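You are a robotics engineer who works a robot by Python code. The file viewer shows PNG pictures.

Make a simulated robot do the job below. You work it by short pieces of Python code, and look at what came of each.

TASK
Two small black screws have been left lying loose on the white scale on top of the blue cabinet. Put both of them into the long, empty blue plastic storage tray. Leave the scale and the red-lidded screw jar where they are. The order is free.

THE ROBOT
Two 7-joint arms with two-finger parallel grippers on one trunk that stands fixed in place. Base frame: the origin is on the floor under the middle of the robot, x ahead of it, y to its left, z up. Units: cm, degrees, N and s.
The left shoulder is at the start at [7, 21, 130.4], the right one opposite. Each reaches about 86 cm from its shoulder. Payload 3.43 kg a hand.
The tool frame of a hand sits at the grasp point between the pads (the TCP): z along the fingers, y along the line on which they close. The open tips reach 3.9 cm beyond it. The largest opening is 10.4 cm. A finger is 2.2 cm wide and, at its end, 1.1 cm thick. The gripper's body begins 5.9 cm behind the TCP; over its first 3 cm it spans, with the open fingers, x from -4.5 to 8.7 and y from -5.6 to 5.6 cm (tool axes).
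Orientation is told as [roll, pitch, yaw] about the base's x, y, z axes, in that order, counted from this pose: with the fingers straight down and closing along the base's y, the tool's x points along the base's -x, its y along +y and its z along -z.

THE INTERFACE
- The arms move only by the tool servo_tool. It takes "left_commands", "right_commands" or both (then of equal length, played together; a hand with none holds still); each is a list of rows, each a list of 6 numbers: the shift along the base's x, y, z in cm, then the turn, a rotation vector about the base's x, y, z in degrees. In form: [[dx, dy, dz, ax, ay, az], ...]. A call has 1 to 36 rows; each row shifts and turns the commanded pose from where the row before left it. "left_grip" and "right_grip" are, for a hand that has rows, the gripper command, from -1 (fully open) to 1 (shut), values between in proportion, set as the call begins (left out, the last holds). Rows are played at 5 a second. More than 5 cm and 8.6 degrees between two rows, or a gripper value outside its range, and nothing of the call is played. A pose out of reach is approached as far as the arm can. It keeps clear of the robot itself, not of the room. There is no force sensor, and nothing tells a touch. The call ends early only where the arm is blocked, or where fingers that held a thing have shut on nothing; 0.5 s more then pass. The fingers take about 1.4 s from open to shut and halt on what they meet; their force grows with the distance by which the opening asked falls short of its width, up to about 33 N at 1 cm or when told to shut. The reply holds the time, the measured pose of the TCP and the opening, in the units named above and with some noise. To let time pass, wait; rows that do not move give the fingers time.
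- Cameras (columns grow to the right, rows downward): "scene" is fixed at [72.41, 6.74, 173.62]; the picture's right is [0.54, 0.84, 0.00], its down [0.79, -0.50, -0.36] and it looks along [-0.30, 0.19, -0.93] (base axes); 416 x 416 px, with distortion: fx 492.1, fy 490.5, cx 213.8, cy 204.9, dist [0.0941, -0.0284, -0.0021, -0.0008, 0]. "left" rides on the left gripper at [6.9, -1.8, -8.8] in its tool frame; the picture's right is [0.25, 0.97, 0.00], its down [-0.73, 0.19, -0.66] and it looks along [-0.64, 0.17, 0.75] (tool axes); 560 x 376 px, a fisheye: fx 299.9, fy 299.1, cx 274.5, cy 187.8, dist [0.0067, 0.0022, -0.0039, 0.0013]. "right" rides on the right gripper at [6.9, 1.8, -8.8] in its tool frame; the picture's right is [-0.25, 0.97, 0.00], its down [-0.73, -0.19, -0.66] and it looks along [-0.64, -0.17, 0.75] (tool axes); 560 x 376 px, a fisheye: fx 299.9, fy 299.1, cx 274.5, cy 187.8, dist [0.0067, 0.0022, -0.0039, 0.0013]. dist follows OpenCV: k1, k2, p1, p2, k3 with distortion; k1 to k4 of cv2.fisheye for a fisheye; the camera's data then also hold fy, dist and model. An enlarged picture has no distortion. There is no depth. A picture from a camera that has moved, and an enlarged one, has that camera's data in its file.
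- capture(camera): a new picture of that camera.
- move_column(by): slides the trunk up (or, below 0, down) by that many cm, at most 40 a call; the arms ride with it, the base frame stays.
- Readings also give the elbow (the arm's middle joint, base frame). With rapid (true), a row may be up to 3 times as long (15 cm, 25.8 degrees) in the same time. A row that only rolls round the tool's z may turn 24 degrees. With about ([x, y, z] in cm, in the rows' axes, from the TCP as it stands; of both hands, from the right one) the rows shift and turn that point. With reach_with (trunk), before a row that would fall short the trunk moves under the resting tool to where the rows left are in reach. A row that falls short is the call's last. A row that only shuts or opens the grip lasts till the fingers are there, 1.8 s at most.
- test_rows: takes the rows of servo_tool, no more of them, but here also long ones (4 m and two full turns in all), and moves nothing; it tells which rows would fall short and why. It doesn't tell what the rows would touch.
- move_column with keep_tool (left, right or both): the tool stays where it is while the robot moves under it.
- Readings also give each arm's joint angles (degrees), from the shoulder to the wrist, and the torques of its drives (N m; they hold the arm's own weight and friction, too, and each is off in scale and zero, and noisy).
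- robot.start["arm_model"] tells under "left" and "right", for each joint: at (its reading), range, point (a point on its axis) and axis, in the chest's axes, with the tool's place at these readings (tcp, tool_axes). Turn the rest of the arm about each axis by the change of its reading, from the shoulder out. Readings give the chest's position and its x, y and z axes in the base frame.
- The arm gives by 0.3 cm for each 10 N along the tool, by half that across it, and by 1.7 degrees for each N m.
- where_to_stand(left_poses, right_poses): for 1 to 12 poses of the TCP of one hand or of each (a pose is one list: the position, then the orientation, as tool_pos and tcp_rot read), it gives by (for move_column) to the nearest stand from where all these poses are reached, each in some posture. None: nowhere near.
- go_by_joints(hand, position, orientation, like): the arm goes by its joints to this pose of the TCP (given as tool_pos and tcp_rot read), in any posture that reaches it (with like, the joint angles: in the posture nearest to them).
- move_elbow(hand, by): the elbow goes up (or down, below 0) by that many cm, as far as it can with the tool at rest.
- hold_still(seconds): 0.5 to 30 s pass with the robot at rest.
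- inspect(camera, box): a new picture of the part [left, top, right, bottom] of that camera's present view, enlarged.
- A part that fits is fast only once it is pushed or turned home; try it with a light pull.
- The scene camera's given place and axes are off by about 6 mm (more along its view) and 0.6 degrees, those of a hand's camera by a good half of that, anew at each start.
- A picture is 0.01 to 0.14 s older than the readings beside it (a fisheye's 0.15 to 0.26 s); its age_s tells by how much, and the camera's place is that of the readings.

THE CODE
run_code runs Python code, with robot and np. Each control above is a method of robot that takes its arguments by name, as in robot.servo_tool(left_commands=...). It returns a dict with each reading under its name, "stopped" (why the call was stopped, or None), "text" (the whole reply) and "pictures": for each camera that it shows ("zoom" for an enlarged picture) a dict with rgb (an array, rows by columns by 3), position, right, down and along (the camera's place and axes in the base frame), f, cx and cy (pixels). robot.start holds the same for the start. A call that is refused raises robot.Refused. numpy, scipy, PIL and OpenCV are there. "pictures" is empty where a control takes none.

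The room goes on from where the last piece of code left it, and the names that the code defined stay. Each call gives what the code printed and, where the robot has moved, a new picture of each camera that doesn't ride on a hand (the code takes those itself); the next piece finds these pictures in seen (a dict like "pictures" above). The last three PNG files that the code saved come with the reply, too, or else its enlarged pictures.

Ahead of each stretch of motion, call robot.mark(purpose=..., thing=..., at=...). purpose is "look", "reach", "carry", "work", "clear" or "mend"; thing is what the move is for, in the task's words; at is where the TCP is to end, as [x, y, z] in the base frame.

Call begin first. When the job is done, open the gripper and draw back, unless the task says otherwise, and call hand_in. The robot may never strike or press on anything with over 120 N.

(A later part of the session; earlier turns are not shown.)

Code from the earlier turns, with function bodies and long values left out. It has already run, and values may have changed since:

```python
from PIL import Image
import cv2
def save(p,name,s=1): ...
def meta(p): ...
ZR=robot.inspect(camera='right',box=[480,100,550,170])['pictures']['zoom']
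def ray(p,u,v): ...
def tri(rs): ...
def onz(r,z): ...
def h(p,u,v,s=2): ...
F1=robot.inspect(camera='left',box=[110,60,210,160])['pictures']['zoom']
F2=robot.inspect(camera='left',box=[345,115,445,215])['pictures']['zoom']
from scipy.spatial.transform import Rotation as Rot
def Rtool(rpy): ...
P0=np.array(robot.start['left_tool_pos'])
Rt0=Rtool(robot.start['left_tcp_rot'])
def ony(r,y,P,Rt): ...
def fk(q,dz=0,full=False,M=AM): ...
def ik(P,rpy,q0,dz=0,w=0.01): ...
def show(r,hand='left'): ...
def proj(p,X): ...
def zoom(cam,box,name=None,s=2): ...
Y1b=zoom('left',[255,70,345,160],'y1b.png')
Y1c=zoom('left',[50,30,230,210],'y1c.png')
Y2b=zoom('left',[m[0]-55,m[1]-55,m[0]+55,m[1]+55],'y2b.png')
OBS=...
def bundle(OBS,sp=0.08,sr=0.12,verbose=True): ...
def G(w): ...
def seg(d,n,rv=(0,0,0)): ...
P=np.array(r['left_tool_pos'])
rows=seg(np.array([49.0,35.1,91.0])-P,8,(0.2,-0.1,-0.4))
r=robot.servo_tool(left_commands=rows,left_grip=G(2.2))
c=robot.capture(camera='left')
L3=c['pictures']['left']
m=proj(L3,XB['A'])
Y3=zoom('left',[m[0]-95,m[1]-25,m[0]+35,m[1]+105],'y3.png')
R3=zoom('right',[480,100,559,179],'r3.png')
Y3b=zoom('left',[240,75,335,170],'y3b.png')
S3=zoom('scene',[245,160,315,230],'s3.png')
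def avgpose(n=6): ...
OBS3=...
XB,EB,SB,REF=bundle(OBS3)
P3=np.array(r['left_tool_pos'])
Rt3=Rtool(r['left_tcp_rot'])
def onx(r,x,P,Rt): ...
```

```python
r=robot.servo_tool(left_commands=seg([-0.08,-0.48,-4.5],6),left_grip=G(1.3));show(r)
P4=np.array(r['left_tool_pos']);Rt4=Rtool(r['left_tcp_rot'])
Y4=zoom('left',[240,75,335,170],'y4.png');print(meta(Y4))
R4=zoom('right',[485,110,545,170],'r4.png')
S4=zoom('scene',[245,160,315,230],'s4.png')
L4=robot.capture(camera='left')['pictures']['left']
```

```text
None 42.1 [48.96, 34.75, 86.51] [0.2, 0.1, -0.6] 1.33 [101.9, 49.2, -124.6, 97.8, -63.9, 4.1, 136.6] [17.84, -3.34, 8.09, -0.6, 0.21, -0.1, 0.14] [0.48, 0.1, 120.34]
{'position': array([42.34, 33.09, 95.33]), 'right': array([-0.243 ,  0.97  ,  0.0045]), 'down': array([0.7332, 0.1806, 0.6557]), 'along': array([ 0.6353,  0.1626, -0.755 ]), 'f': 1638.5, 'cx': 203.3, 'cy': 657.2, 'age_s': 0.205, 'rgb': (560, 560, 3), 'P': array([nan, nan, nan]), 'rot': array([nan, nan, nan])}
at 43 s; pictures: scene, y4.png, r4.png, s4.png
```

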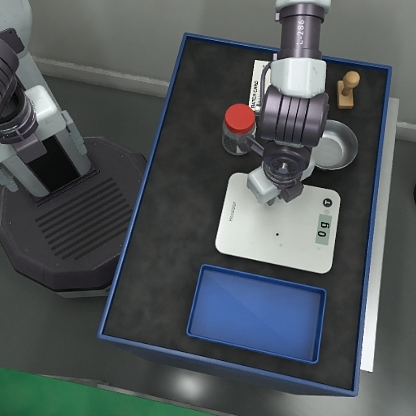

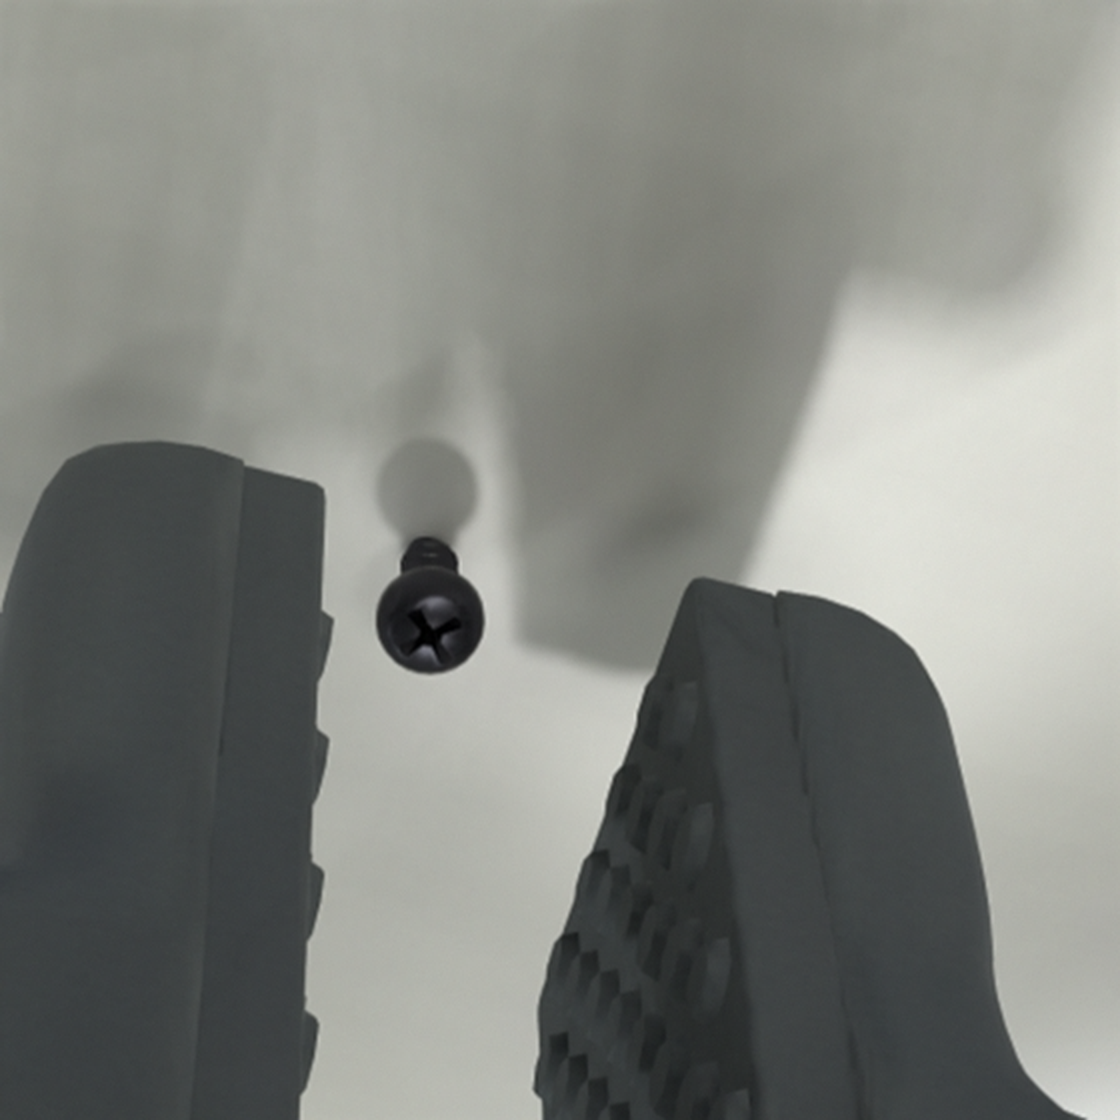

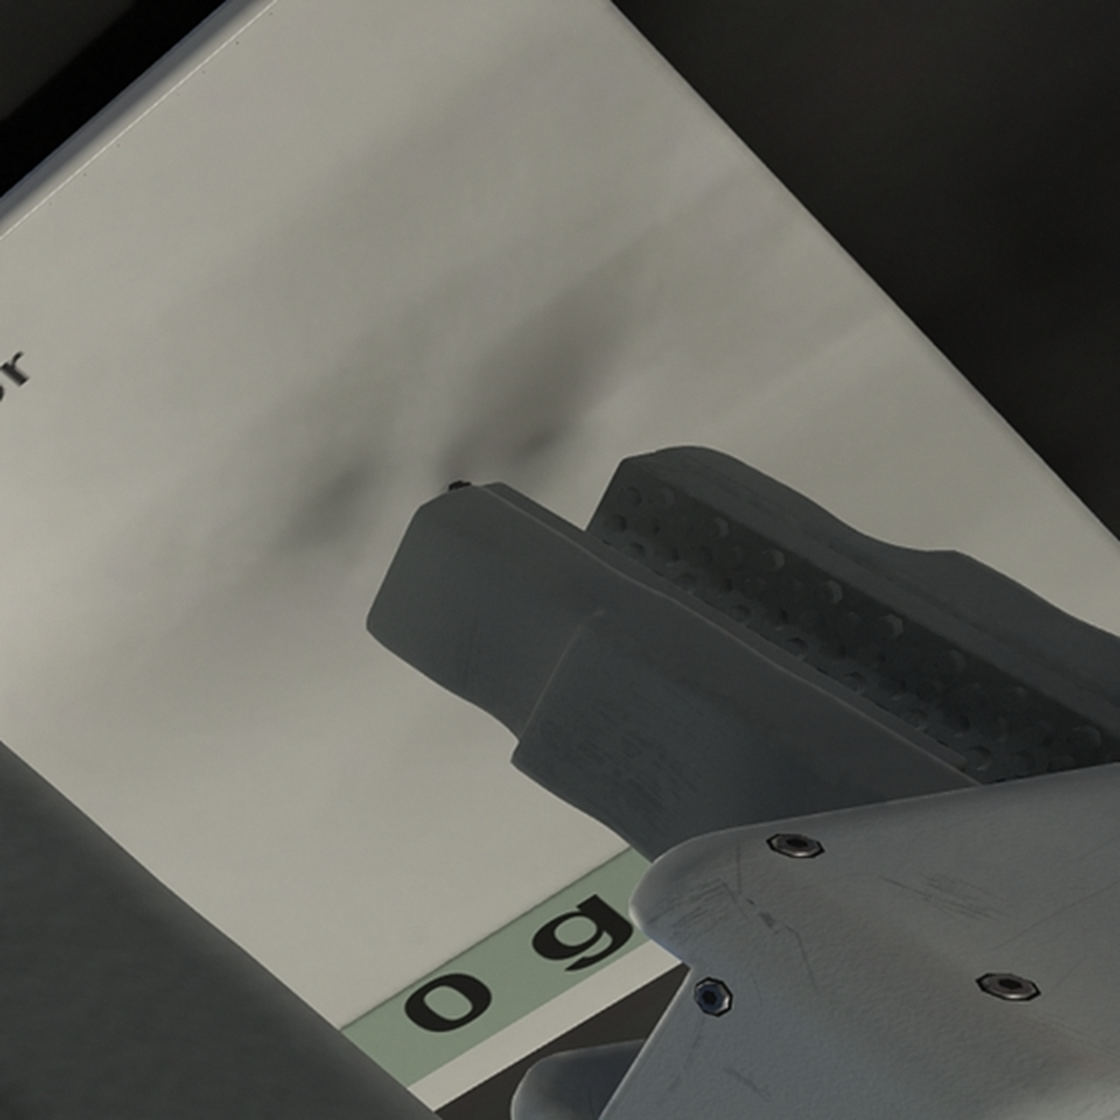

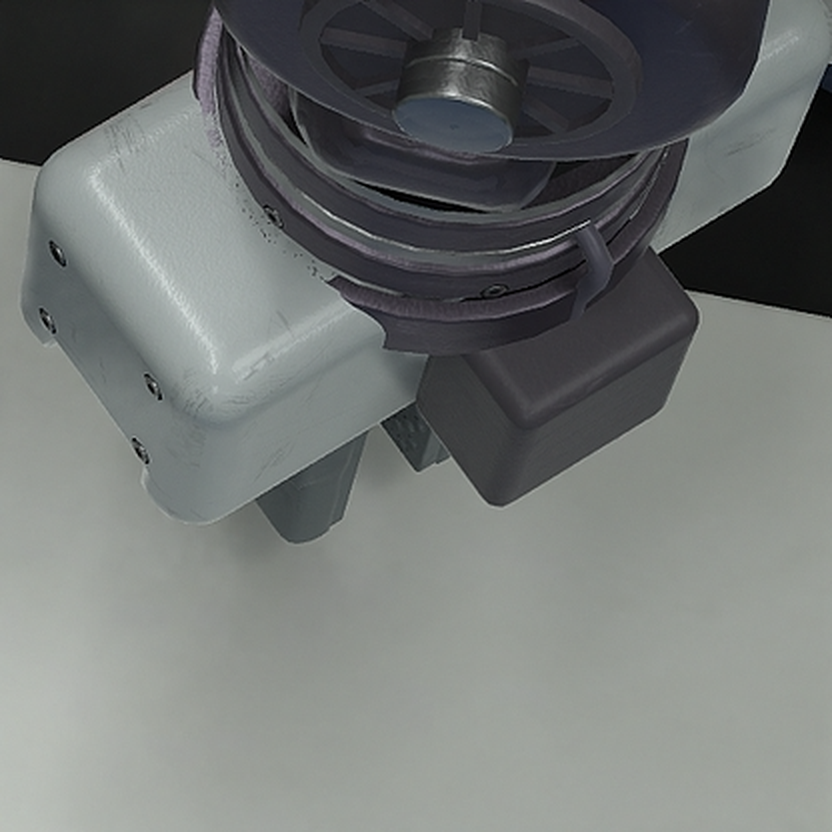

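```python
m=proj(L4,XB['B']);Y4b=zoom('left',[m[0]-40,m[1]-30,m[0]+40,m[1]+50],'y4b.png')
print(onx(h(Y4,693,576),1.1,P4,Rt4),onx(h(Y4,537,1012),-1.0,P4,Rt4),onx(h(Y4,326,486),1.1,P4,Rt4))
# same pixels through the former camera pose (no pose noise)
print(onx(h(Y3b,693,576),1.1,P3,Rt3),onx(h(Y3b,537,1012),-1.0,P3,Rt3),onx(h(Y3b,326,486),1.1,P3,Rt3))
OBS4=OBS3+[('A','l',4,Y4,430.5,620,2),('q1','l',4,Y4,326,486,2),('q2','l',4,Y4,693,576,2),('q3','l',4,Y4,537,1012,2),
('q1','r',4,R4,502,483,2),('q2','r',4,R4,621,458,2),('q3','s',0,S4,418,472,2),
('O','r',4,R4,448,1002,2),('O','r',3,R3,373.5,912,2),('O','r',0,ZR,431.5,990,2),('O','l',1,Y1b,317.5,694,2),('O','l',2,Y2b,325.5,608,2)]
XB,EB,SB,REF=bundle(OBS4)
print(Y4b['position'],L4['position'])
```

```text
[1.1  0.86 2.3 ] [-1.    0.86  2.33] [ 1.1  -0.56  2.31]
[1.1  0.74 2.8 ] [-1.    0.71  2.71] [ 1.1  -0.73  2.82]
cost 19.811774677819514
A [49.01 35.16 83.2 ] [0.27 0.28 0.3 ]
B [55.43 31.62 83.17] [0.27 0.27 0.32]
O [59.82 38.88 82.52] [0.29 0.29 0.33]
T [55.12 43.38 82.77] [0.28 0.29 0.32]
c1 [52.86 16.48 83.8 ] [0.28 0.27 0.34]
c2 [61.71  7.7  83.67] [0.3  0.28 0.35]
c3 [77.79 23.75 83.42] [0.36 0.3  0.38]
c4 [68.72 32.48 83.77] [0.34 0.29 0.38]
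d1 [56.29 41.03 82.51] [0.28 0.29 0.32]
d2 [58.   42.73 82.52] [0.29 0.3  0.32]
d3 [62.26 38.47 82.54] [0.29 0.29 0.32]
d4 [60.56 36.75 82.51] [0.29 0.29 0.32]
fc [77.29 23.69 81.19] [0.42 0.3  0.42]
p1 [48.   34.46 88.4 ] [0.26 0.27 0.29]
p2 [48.07 36.88 88.32] [0.27 0.28 0.29]
p3 [50.2  36.85 88.35] [0.27 0.28 0.3 ]
q1 [48.13 34.5  83.97] [0.27 0.27 0.31]
q2 [48.21 36.03 83.85] [0.27 0.28 0.31]
q3 [50.22 35.94 84.17] [0.27 0.28 0.31]
sp [57.41 31.1  82.53] [0.28 0.28 0.32]
[[ 0.23  0.27  0.89 -0.45 -0.24  0.62]
 [ 0.17  0.32 -0.32  0.02  0.17 -0.25]
 [-0.24 -0.07  0.13  0.16 -0.07 -0.03]]
[('l', 0), ('l', 1), ('l', 2), ('l', 3), ('l', 4), ('r', 0), ('r', 3), ('r', 4)]
[[ 0.05 -0.01 -0.02 -0.01  0.04  0.02]
 [-0.05 -0.02 -0.01 -0.   -0.02 -0.07]
 [-0.04  0.01 -0.    0.03 -0.04  0.02]
 [ 0.02  0.07  0.   -0.02  0.03 -0.01]
 [ 0.03 -0.03  0.01  0.01  0.01  0.01]
 [-0.03 -0.01 -0.01 -0.    0.01  0.01]
 [ 0.01 -0.01 -0.    0.02 -0.01 -0.01]
 [ 0.01  0.01  0.02  0.   -0.   -0.01]]
[42.32 33.1  95.36] [42.32 33.1  95.36]
at 43 s; pictures: y4b.png
```

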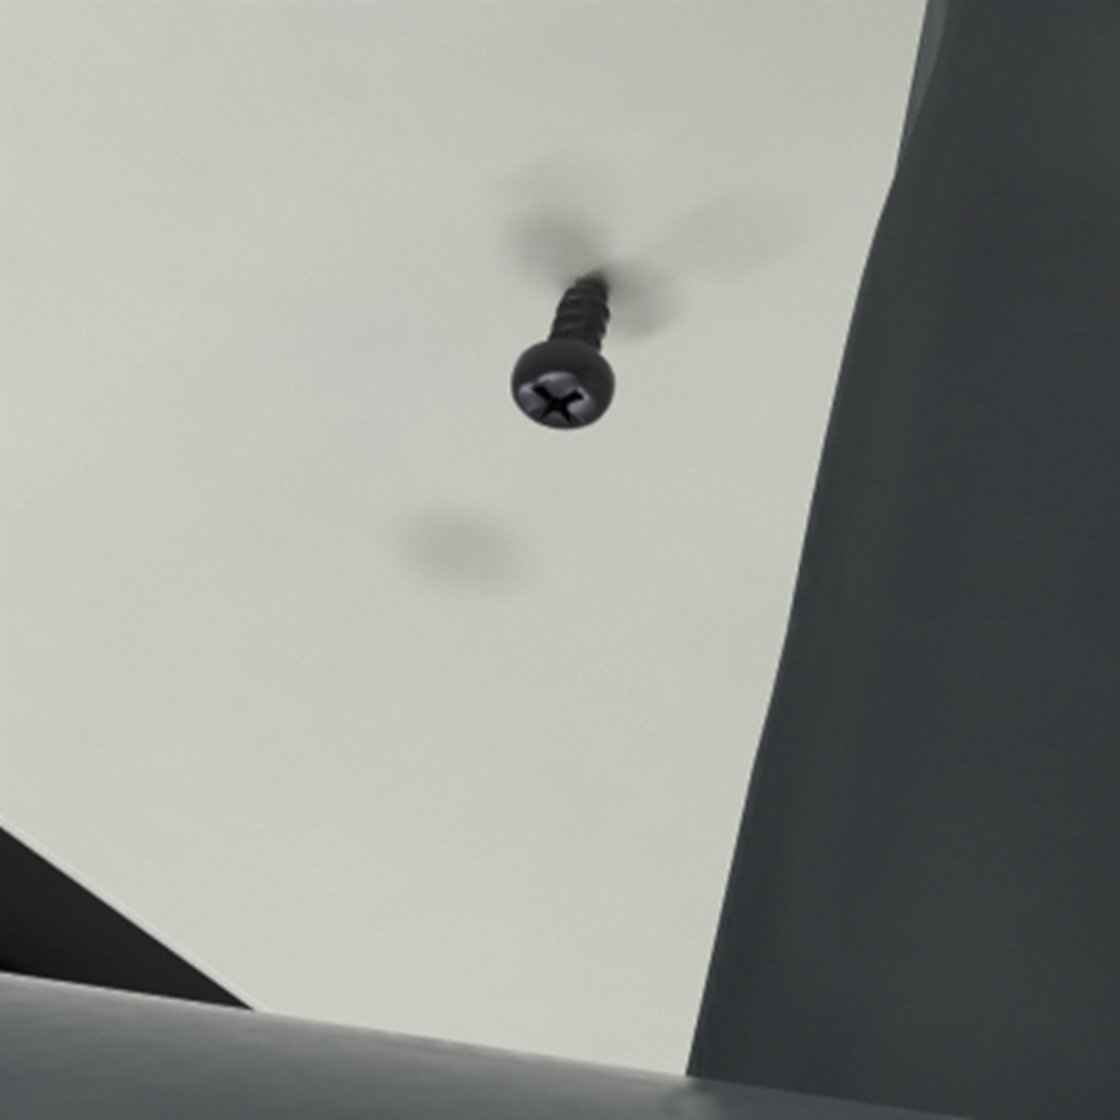

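```python
Y5=zoom('left',[240,75,335,170],'y5.png');print(meta(Y5))
R5=zoom('right',[485,110,545,170],'r5.png');print(meta(R5));print(meta(R4))
S5=zoom('scene',[245,160,315,230],'s5.png')
def shift(a,b,box):
    x0,y0,x1,y1=box
    g=lambda p:cv2.cvtColor(p['rgb'],cv2.COLOR_RGB2GRAY)
    A=cv2.resize(g(a),None,fx=2,fy=2);B=cv2.resize(g(b),None,fx=2,fy=2)
    m=cv2.matchTemplate(B[y0-20:y1+20,x0-20:x1+20],A[y0:y1,x0:x1],cv2.TM_CCOEFF_NORMED);return np.array(cv2.minMaxLoc(m)[3])-20
print(shift(Y4,Y5,(370,530,490,680)),shift(R4,R5,(580,430,720,520)),shift(R4,R5,(400,960,500,1040)),shift(S4,S5,(380,420,450,490)))
```

```text
{'position': array([42.32, 33.1 , 95.36]), 'right': array([-0.2431,  0.97  ,  0.0043]), 'down': array([0.7329, 0.1807, 0.656 ]), 'along': array([ 0.6356,  0.1626, -0.7548]), 'f': 1638.5, 'cx': 203.3, 'cy': 657.2, 'age_s': 0.18, 'rgb': (560, 560, 3), 'P': array([nan, nan, nan]), 'rot': array([nan, nan, nan])}
{'position': array([ 24.05,   4.47, 115.51]), 'right': array([ 0.2527,  0.9675, -0.0017]), 'down': array([ 0.7309, -0.1897,  0.6557]), 'along': array([ 0.634 , -0.1669, -0.7551]), 'f': 1231.3, 'cx': -1037.7, 'cy': 554.0, 'age_s': 0.22, 'rgb': (560, 560, 3), 'P': array([nan, nan, nan]), 'rot': array([nan, nan, nan])}
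{'position': array([ 24.06,   4.47, 115.51]), 'right': array([ 0.2527,  0.9675, -0.0017]), 'down': array([ 0.7309, -0.1897,  0.6556]), 'along': array([ 0.634 , -0.1669, -0.7551]), 'f': 1231.3, 'cx': -1037.7, 'cy': 554.0, 'age_s': 0.216, 'rgb': (560, 560, 3), 'P': array([nan, nan, nan]), 'rot': array([nan, nan, nan])}
[17 20] [1 0] [0 0] [0 0]
at 43 s; pictures: y5.png, r5.png, s5.png
```

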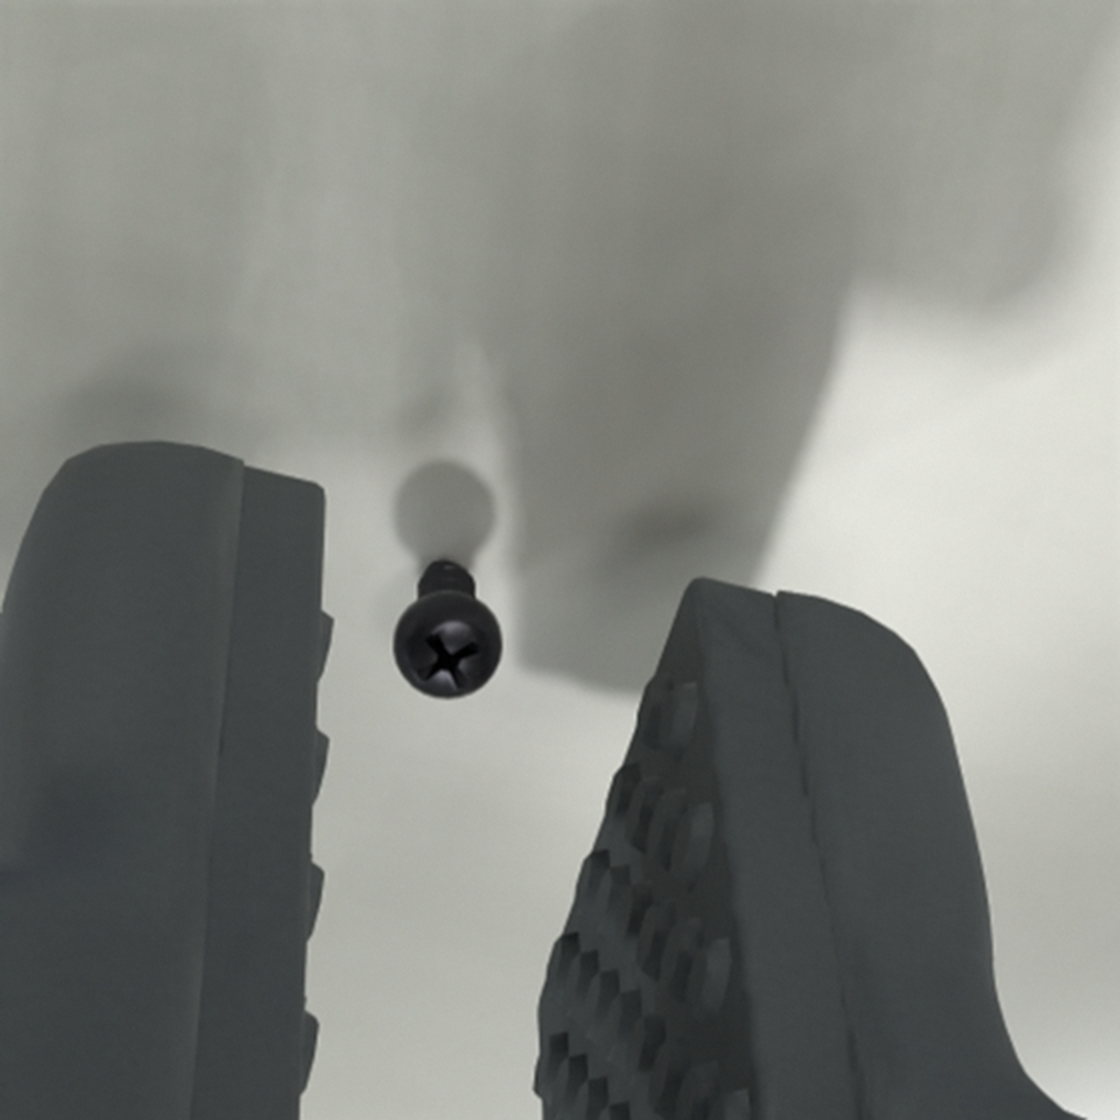

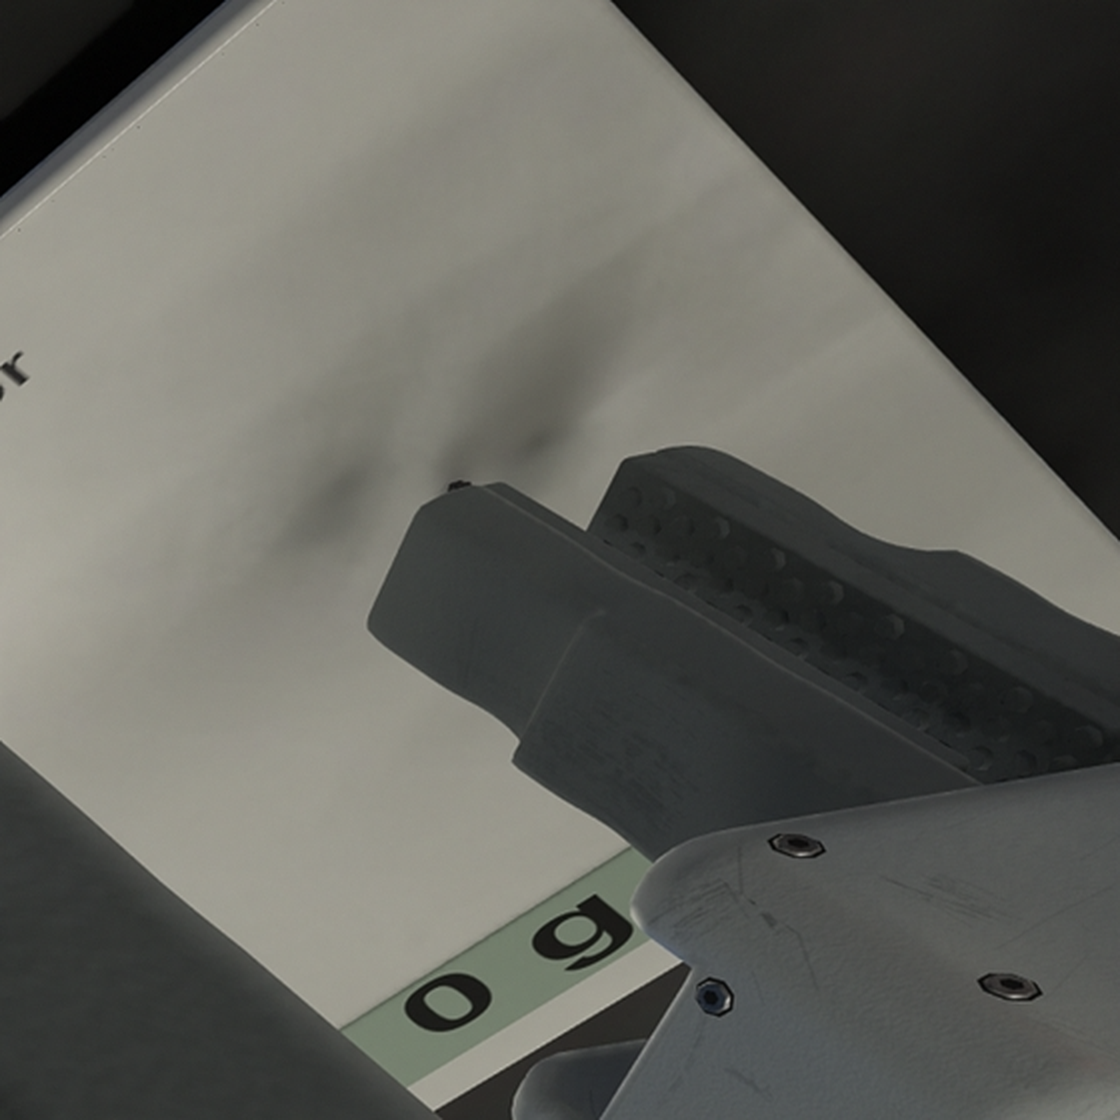

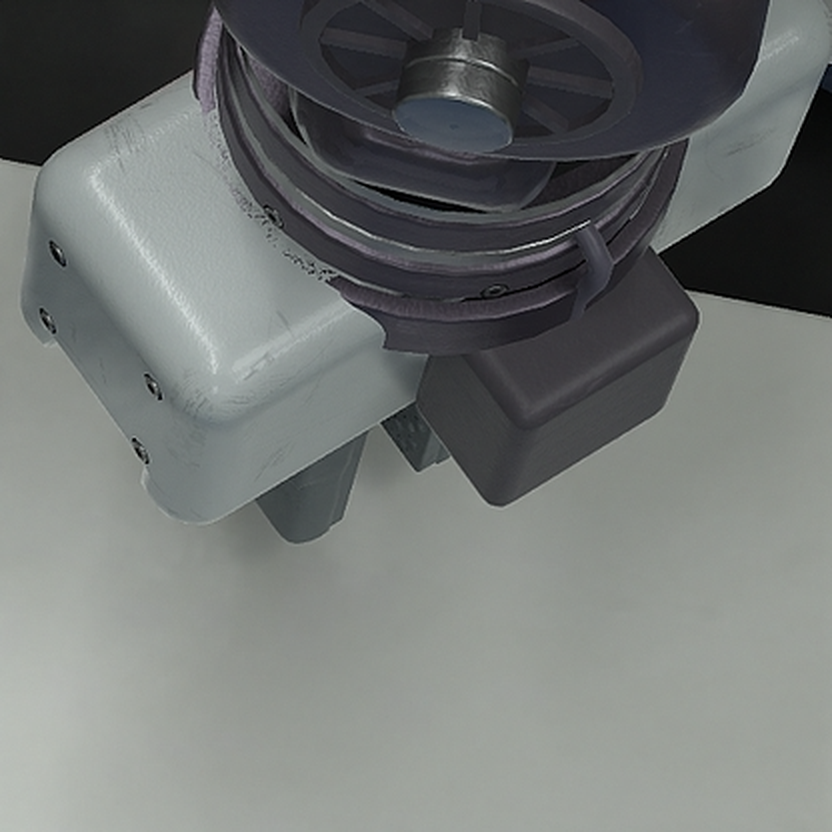

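```python
OBS5=OBS3+[('A','l',4,Y5,447.5,644,2),('q1','l',4,Y5,326,486,2),('q2','l',4,Y5,693,576,2),('q3','l',4,Y5,537,1012,2),('B','l',4,Y4b,563.5,384,2),('sp','l',4,Y4b,463,549,2),
('q1','r',4,R5,502,483,2),('q2','r',4,R5,621,458,2),('q3','s',0,S5,418,472,2),
('O','r',4,R5,448,1002,2),('O','r',3,R3,373.5,912,2),('O','r',0,ZR,431.5,990,2),('O','l',1,Y1b,317.5,694,2),('O','l',2,Y2b,325.5,608,2)]
XB,EB,SB,REF=bundle(OBS5)
def corr(p,c,k=None):
    e=EB['slr'.index(c)]+(SB[(c,k)] if k is not None else 0)
    C=np.array([p['right'],p['down'],p['along']]).T;C2=C@Rot.from_rotvec(np.radians(e[3:])).as_matrix()
    q=dict(p);q['position']=p['position']+C@e[:3];q['right'],q['down'],q['along']=C2.T;return q
q=corr(Y4b,'l',4)
for z in np.arange(82.3,83.5,.1): print(round(z,1),(proj(q,[XB['B'][0],XB['B'][1],z])*2+.5).round(0))
```

```text
cost 19.877336172502556
A [49.05 35.17 83.28] [0.27 0.27 0.29]
B [55.45 31.64 83.26] [0.27 0.27 0.3 ]
O [59.84 38.89 82.6 ] [0.28 0.29 0.31]
T [55.14 43.38 82.87] [0.28 0.29 0.31]
c1 [52.91 16.52 83.83] [0.28 0.27 0.33]
c2 [61.76  7.75 83.69] [0.3  0.28 0.34]
c3 [77.8  23.79 83.49] [0.34 0.3  0.37]
c4 [68.72 32.51 83.87] [0.33 0.29 0.37]
d1 [56.31 41.04 82.61] [0.28 0.29 0.31]
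d2 [58.01 42.73 82.62] [0.28 0.29 0.31]
d3 [62.27 38.48 82.63] [0.28 0.29 0.31]
d4 [60.58 36.77 82.61] [0.28 0.28 0.31]
fc [77.31 23.73 81.26] [0.4  0.3  0.41]
p1 [48.03 34.47 88.47] [0.26 0.27 0.28]
p2 [48.1  36.88 88.4 ] [0.27 0.27 0.28]
p3 [50.22 36.85 88.43] [0.27 0.27 0.29]
q1 [48.03 34.41 84.14] [0.27 0.27 0.3 ]
q2 [48.1  35.91 84.06] [0.27 0.27 0.3 ]
q3 [50.22 35.87 84.15] [0.27 0.27 0.3 ]
sp [57.43 31.13 82.62] [0.27 0.27 0.3 ]
[[ 0.23  0.19  0.95 -0.52 -0.22  0.49]
 [ 0.13  0.34 -0.31 -0.03  0.19 -0.23]
 [-0.23 -0.06  0.13  0.14 -0.03  0.03]]
[('l', 0), ('l', 1), ('l', 2), ('l', 3), ('l', 4), ('r', 0), ('r', 3), ('r', 4)]
[[ 0.05 -0.   -0.02 -0.02  0.05  0.01]
 [-0.04 -0.02 -0.   -0.01 -0.01 -0.09]
 [-0.03  0.02 -0.    0.01 -0.02  0.01]
 [ 0.04  0.1  -0.01 -0.06  0.05 -0.02]
 [-0.01 -0.08  0.02  0.08 -0.05  0.07]
 [-0.03  0.    0.   -0.01  0.01  0.01]
 [ 0.02 -0.    0.01  0.02 -0.01 -0.01]
 [-0.   -0.   -0.    0.   -0.    0.  ]]
82.3 [605. 244.]
82.4 [601. 258.]
82.5 [597. 273.]
82.6 [593. 287.]
82.7 [589. 302.]
82.8 [585. 316.]
82.9 [580. 331.]
83.0 [576. 346.]
83.1 [572. 361.]
83.2 [567. 376.]
83.3 [563. 391.]
83.4 [559. 406.]
83.5 [554. 422.]
at 43 s; pictures: none, as the robot has not moved
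```

```python
r=robot.servo_tool(left_commands=seg([-0.05,0.02,-1.38],4));show(r)
robot.capture(camera='left')
Y6=zoom('left',[240,85,335,180],'y6.png',1.5);print(Y6['position'])
r=robot.servo_tool(left_commands=[[0]*6],left_grip=1);show(r)
R7=zoom('right',[485,110,545,170],'r7.png',1.5)
Y7=zoom('left',[240,85,335,180],'y7.png',1.5);print(Y7['position'])
```

```text
None 44.5 [48.9, 34.75, 85.1] [0.2, 0.1, -0.6] 1.26 [99.9, 49.0, -124.6, 96.9, -62.6, 3.1, 136.1] [16.62, -3.79, 8.23, -1.1, 0.34, -0.16, 0.06] [0.46, 0.09, 120.35]
[42.03 33.12 93.89]
None 45.8 [48.99, 34.74, 85.09] [0.1, 0.2, -0.7] 0.43 [99.8, 49.0, -124.6, 96.7, -62.5, 3.2, 135.9] [17.27, -2.69, 7.68, -0.81, 0.15, -0.05, 0.07] [0.46, 0.09, 120.34]
[42.28 33.02 93.83]
at 46 s; pictures: scene, y6.png, r7.png, y7.png
```

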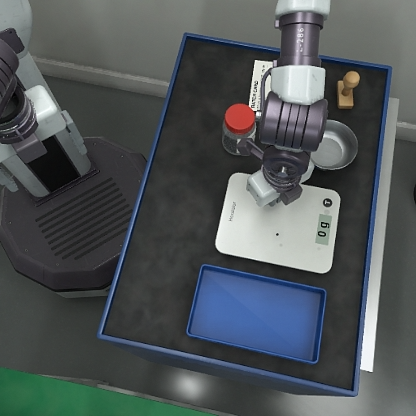

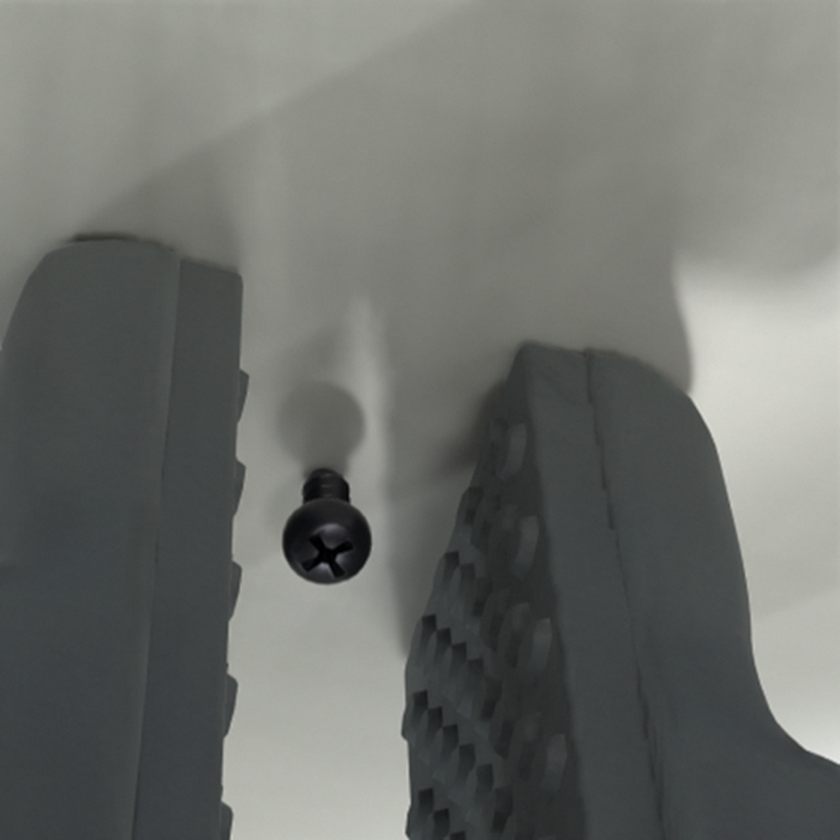

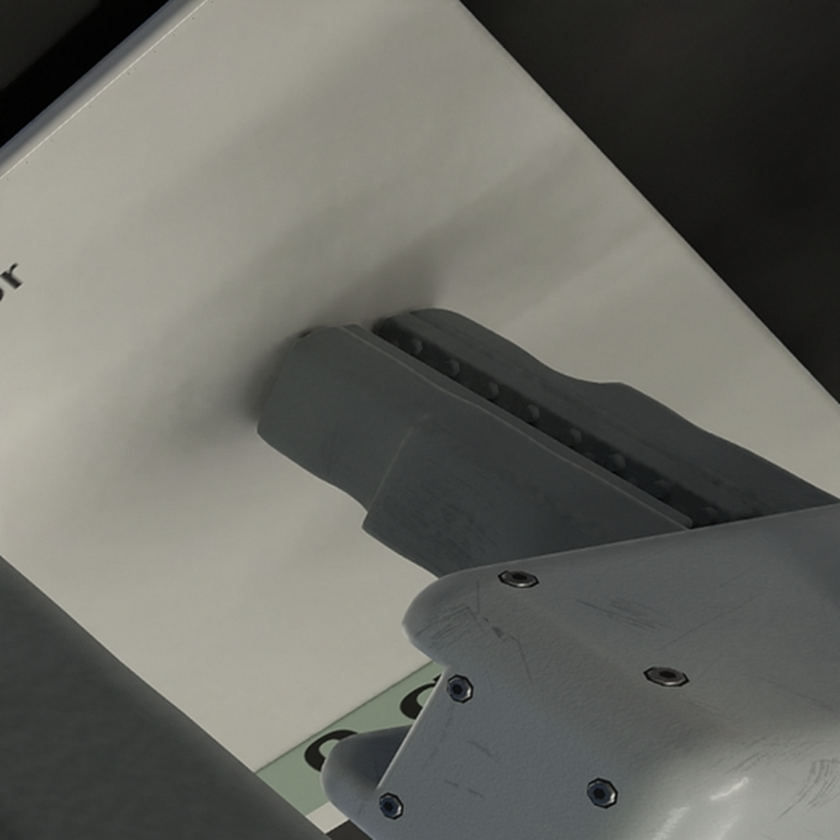

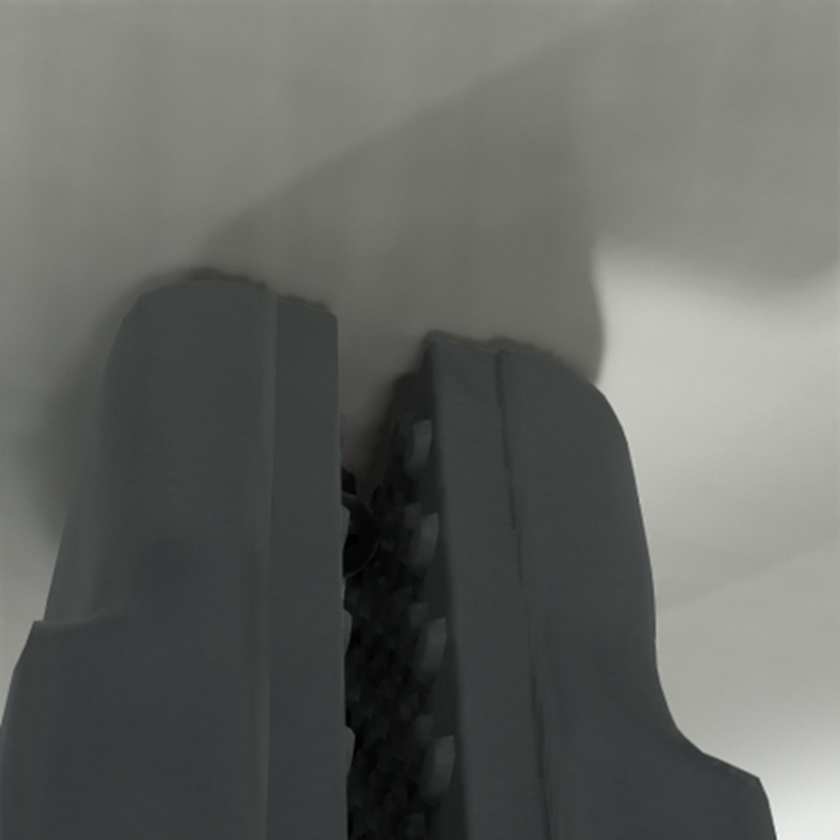

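```python
def arc(d,H,n):
    d=np.array(d,float);c=[np.zeros(3),np.array([0,0,H*0.8]),np.array([0,0,H]),np.array([d[0],d[1],H]),np.array([d[0],d[1],d[2]+(H-d[2])*0.8]),d]
    from math import comb
    t=np.linspace(0,1,400);B=sum(comb(5,i)*np.outer(t**i*(1-t)**(5-i),c[i]) for i in range(6))
    s=np.r_[0,np.cumsum(np.linalg.norm(np.diff(B,axis=0),axis=1))];u=np.linspace(0,1,n+1);u=(0.15*u+0.85*(3*u**2-2*u**3))*s[-1]
    Q=np.array([np.interp(u,s,B[:,k]) for k in range(3)]).T
    return [[float(x) for x in q]+[0,0,0] for q in np.diff(Q,axis=0)]
PA=np.array([48.97,34.8,85.1]);T1=np.array([63.2,17.7,84.7])
rows=arc(T1-PA,6.5,17);print(np.cumsum(rows,0)[:,:3].round(1));print(robot.test_rows(left_commands=rows)['text'])
robot.mark(purpose='carry',thing='first small black screw',at=[63.2,17.7,84.0])
r=robot.servo_tool(left_commands=rows);show(r)
S8=zoom('scene',[195,245,325,375],'s8.png')
R8=zoom('right',[370,170,460,260],'r8.png')
Y8=zoom('left',[225,60,345,180],'y8.png',1.5);print(Y8['position'])
L8=robot.capture(camera='left')['pictures']['left']
```

```text
[[  0.   -0.    0.5]
 [  0.   -0.    1.5]
 [  0.2  -0.3   2.7]
 [  1.   -1.1   4. ]
 [  2.1  -2.5   4.8]
 [  3.4  -4.1   5.3]
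 [  4.9  -5.9   5.5]
 [  6.4  -7.7   5.7]
 [  8.   -9.6   5.6]
 [  9.5 -11.4   5.5]
 [ 11.  -13.2   5.1]
 [ 12.3 -14.8   4.6]
 [ 13.4 -16.1   3.7]
 [ 14.  -16.9   2.4]
 [ 14.2 -17.1   1.1]
 [ 14.2 -17.1   0.1]
 [ 14.2 -17.1  -0.4]]
every row is in reach
None 52.9 [63.23, 17.59, 84.7] [0.3, -0.2, -0.7] 0.43 [92.6, 11.5, -124.3, 54.0, -62.9, 20.7, 136.2] [23.72, -0.89, 5.74, -2.48, 0.23, -0.14, 0.14] [0.49, 0.27, 120.36]
[56.41 15.92 93.48]
at 55 s; pictures: scene, s8.png, r8.png, y8.png
```

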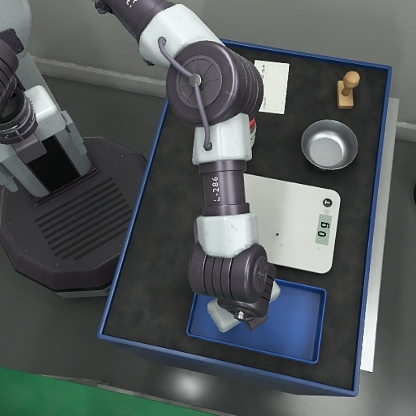

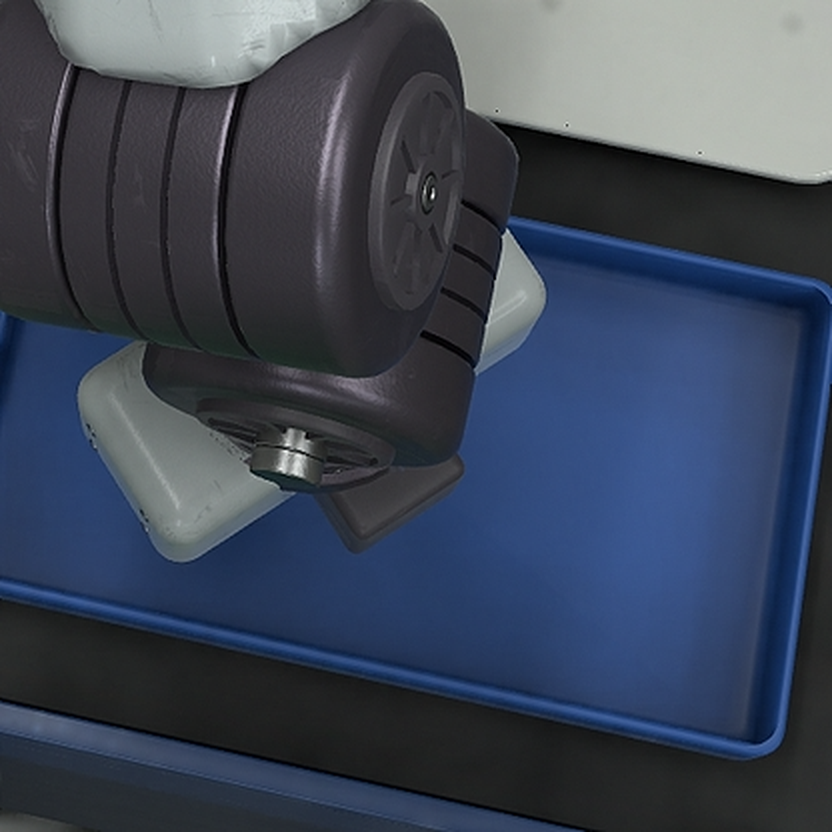

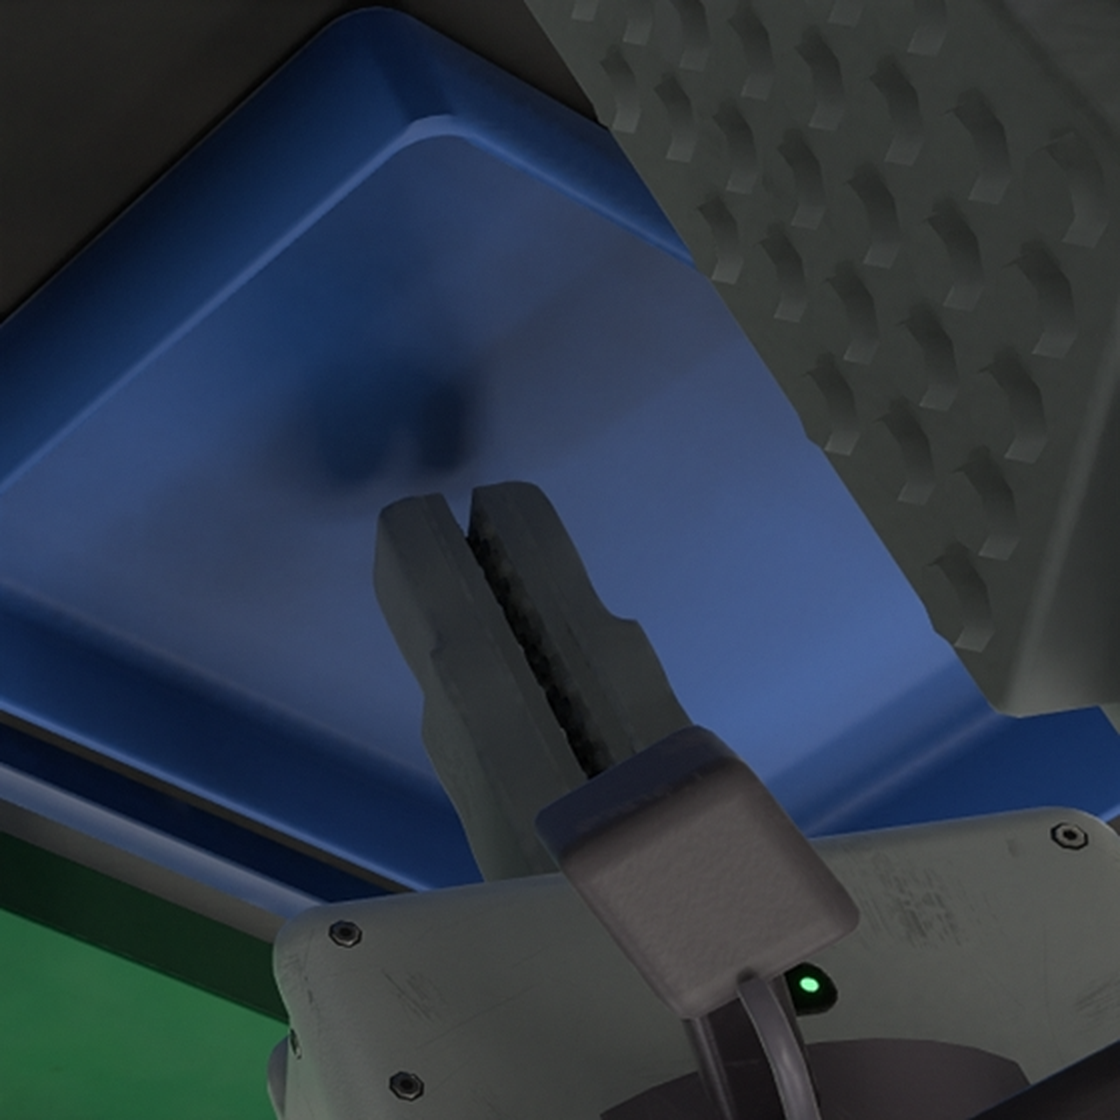

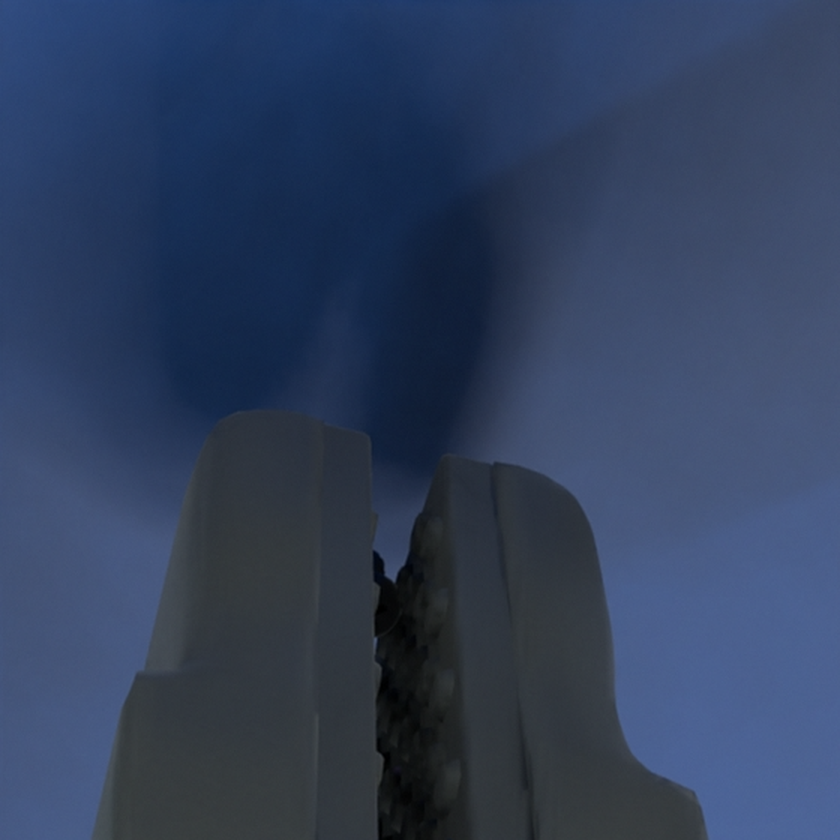

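```python
Y8b=zoom('left',[330,170,450,290],'y8b.png',2)
save(L8,'l8.png',1.5)
q=corr(R8,'r');ql=corr(Y8,'l')
print('tip corner',tri([h(q,472,488),h(ql,444,454,1.5)]),tri([h(q,441,493),h(ql,371,433,1.5)]))
im=cv2.resize(R8['rgb'],None,fx=2,fy=2);im=np.clip(im*1.8,0,255).astype(np.uint8)
tc=tri([h(q,472,488),h(ql,444,454,1.5)])[0]
for dz,col in((0,(255,255,255)),(1,(255,0,0)),(1.5,(0,255,0))):
    pts=np.array([proj(q,tc+[a,b,-dz])*2+.5 for a,b in((0,0),(2.1,0),(2.1,1),(0,1))]).astype(np.int32);cv2.polylines(im,[pts],True,col,1)
Image.fromarray(im).save('r8m.png')
print(proj(corr(Y8b,'l'),XB['fc'])*2)
```

```text
tip corner (array([62.4 , 18.24, 82.36]), [0.06, 0.06]) (array([62.36, 17.73, 82.39]), [0.06, 0.06])
[-213.66178252  940.73619091]
at 57 s; pictures: y8b.png, l8.png, r8m.png
```

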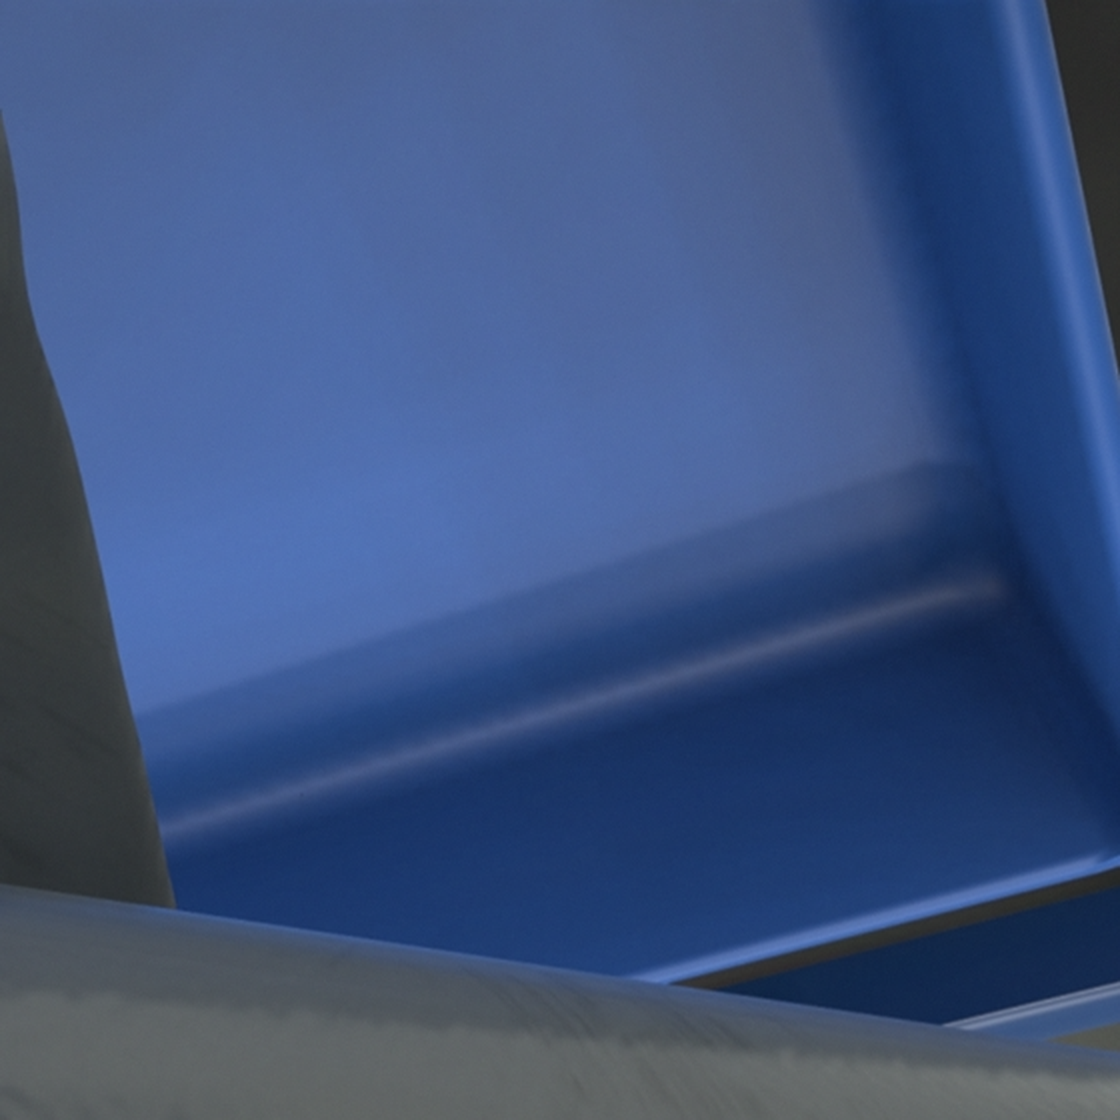

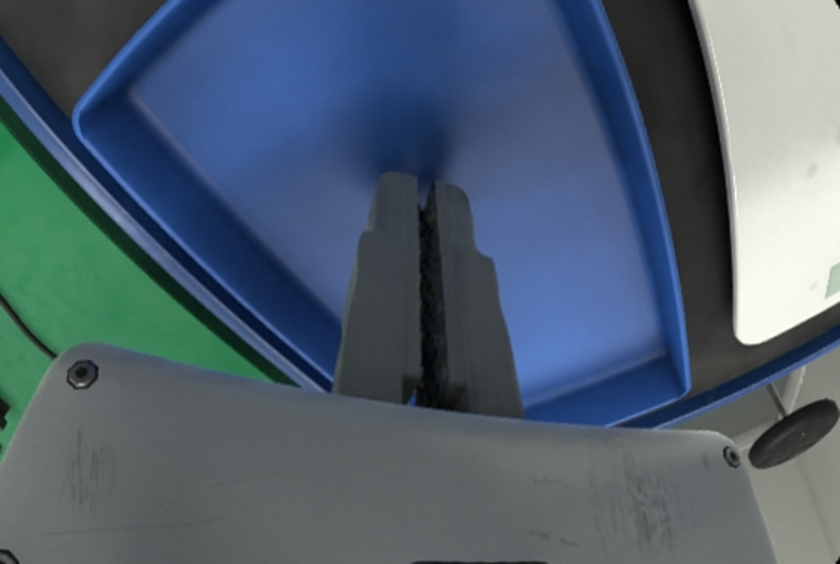

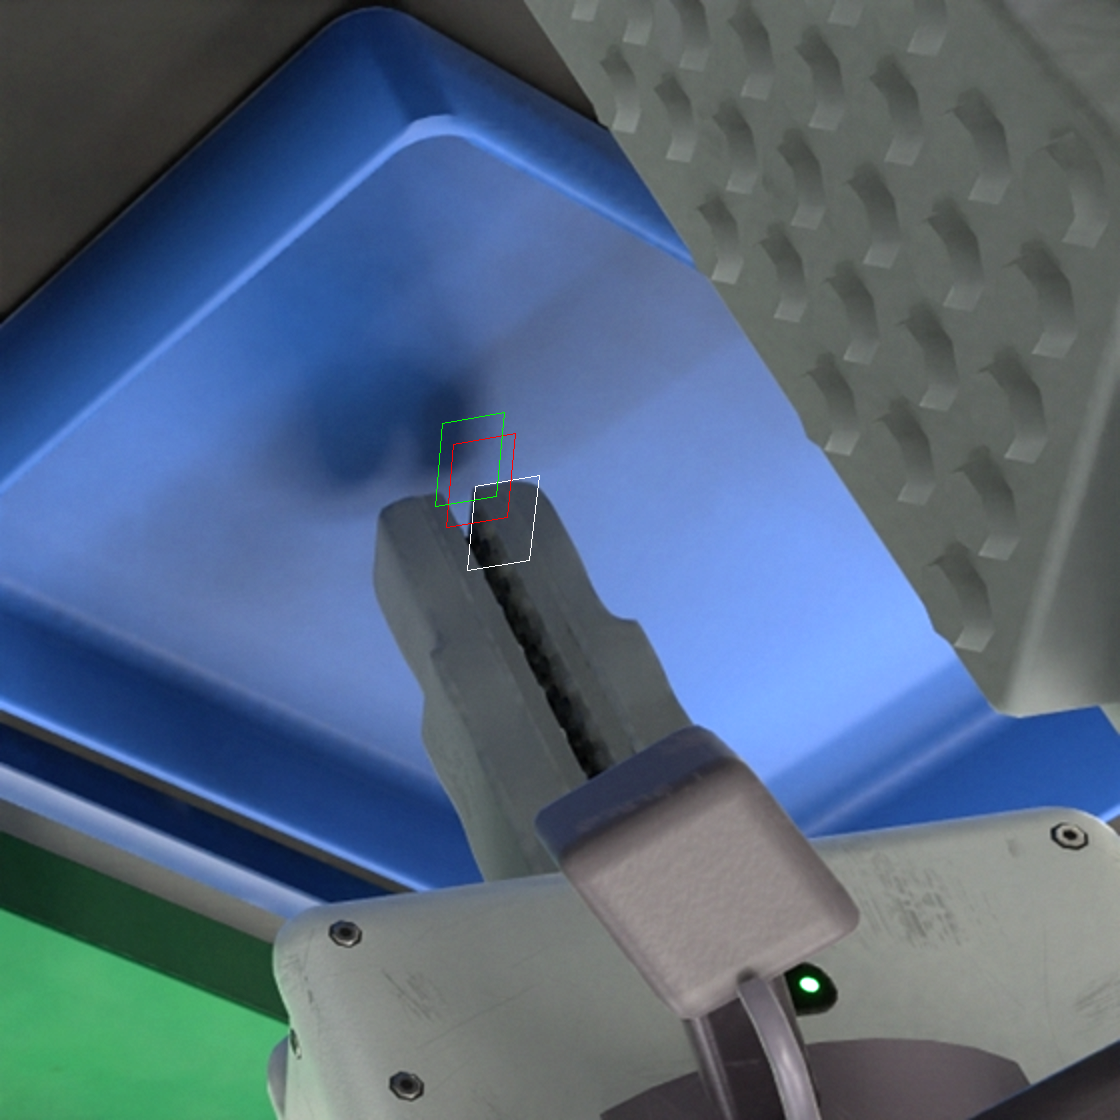

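```python
print('shadow',tri([h(q,440,420),h(ql,435,330,1.5)]),tri([h(q,432,470),h(ql,415,475,1.5)]),tri([h(q,403,430),h(ql,350,290,1.5)]))
print('corner',tri([h(corr(L8,'l'),130,95,1.5),h(corr(Y1c,'l',1),288,470)]),'rim',tri([h(corr(L8,'l'),76,122,1.5),h(corr(Y1c,'l',1),214,500)]))
print('outer foot',tri([h(q,375,8),h(corr(Y1c,'l',1),560,220)]))
```

```text
shadow (array([62.18, 18.19, 80.96]), [0.04, 0.04]) (array([63.41, 18.26, 80.91]), [0.17, 0.17]) (array([61.91, 17.48, 81.28]), [0.05, 0.05])
corner (array([62.22,  7.44, 80.1 ]), [0.01, 0.01]) rim (array([61.62,  7.82, 83.79]), [0.02, 0.02])
outer foot (array([52.78, 16.62, 81.29]), [0.07, 0.07])
at 57 s; pictures: none, as the robot has not moved
```

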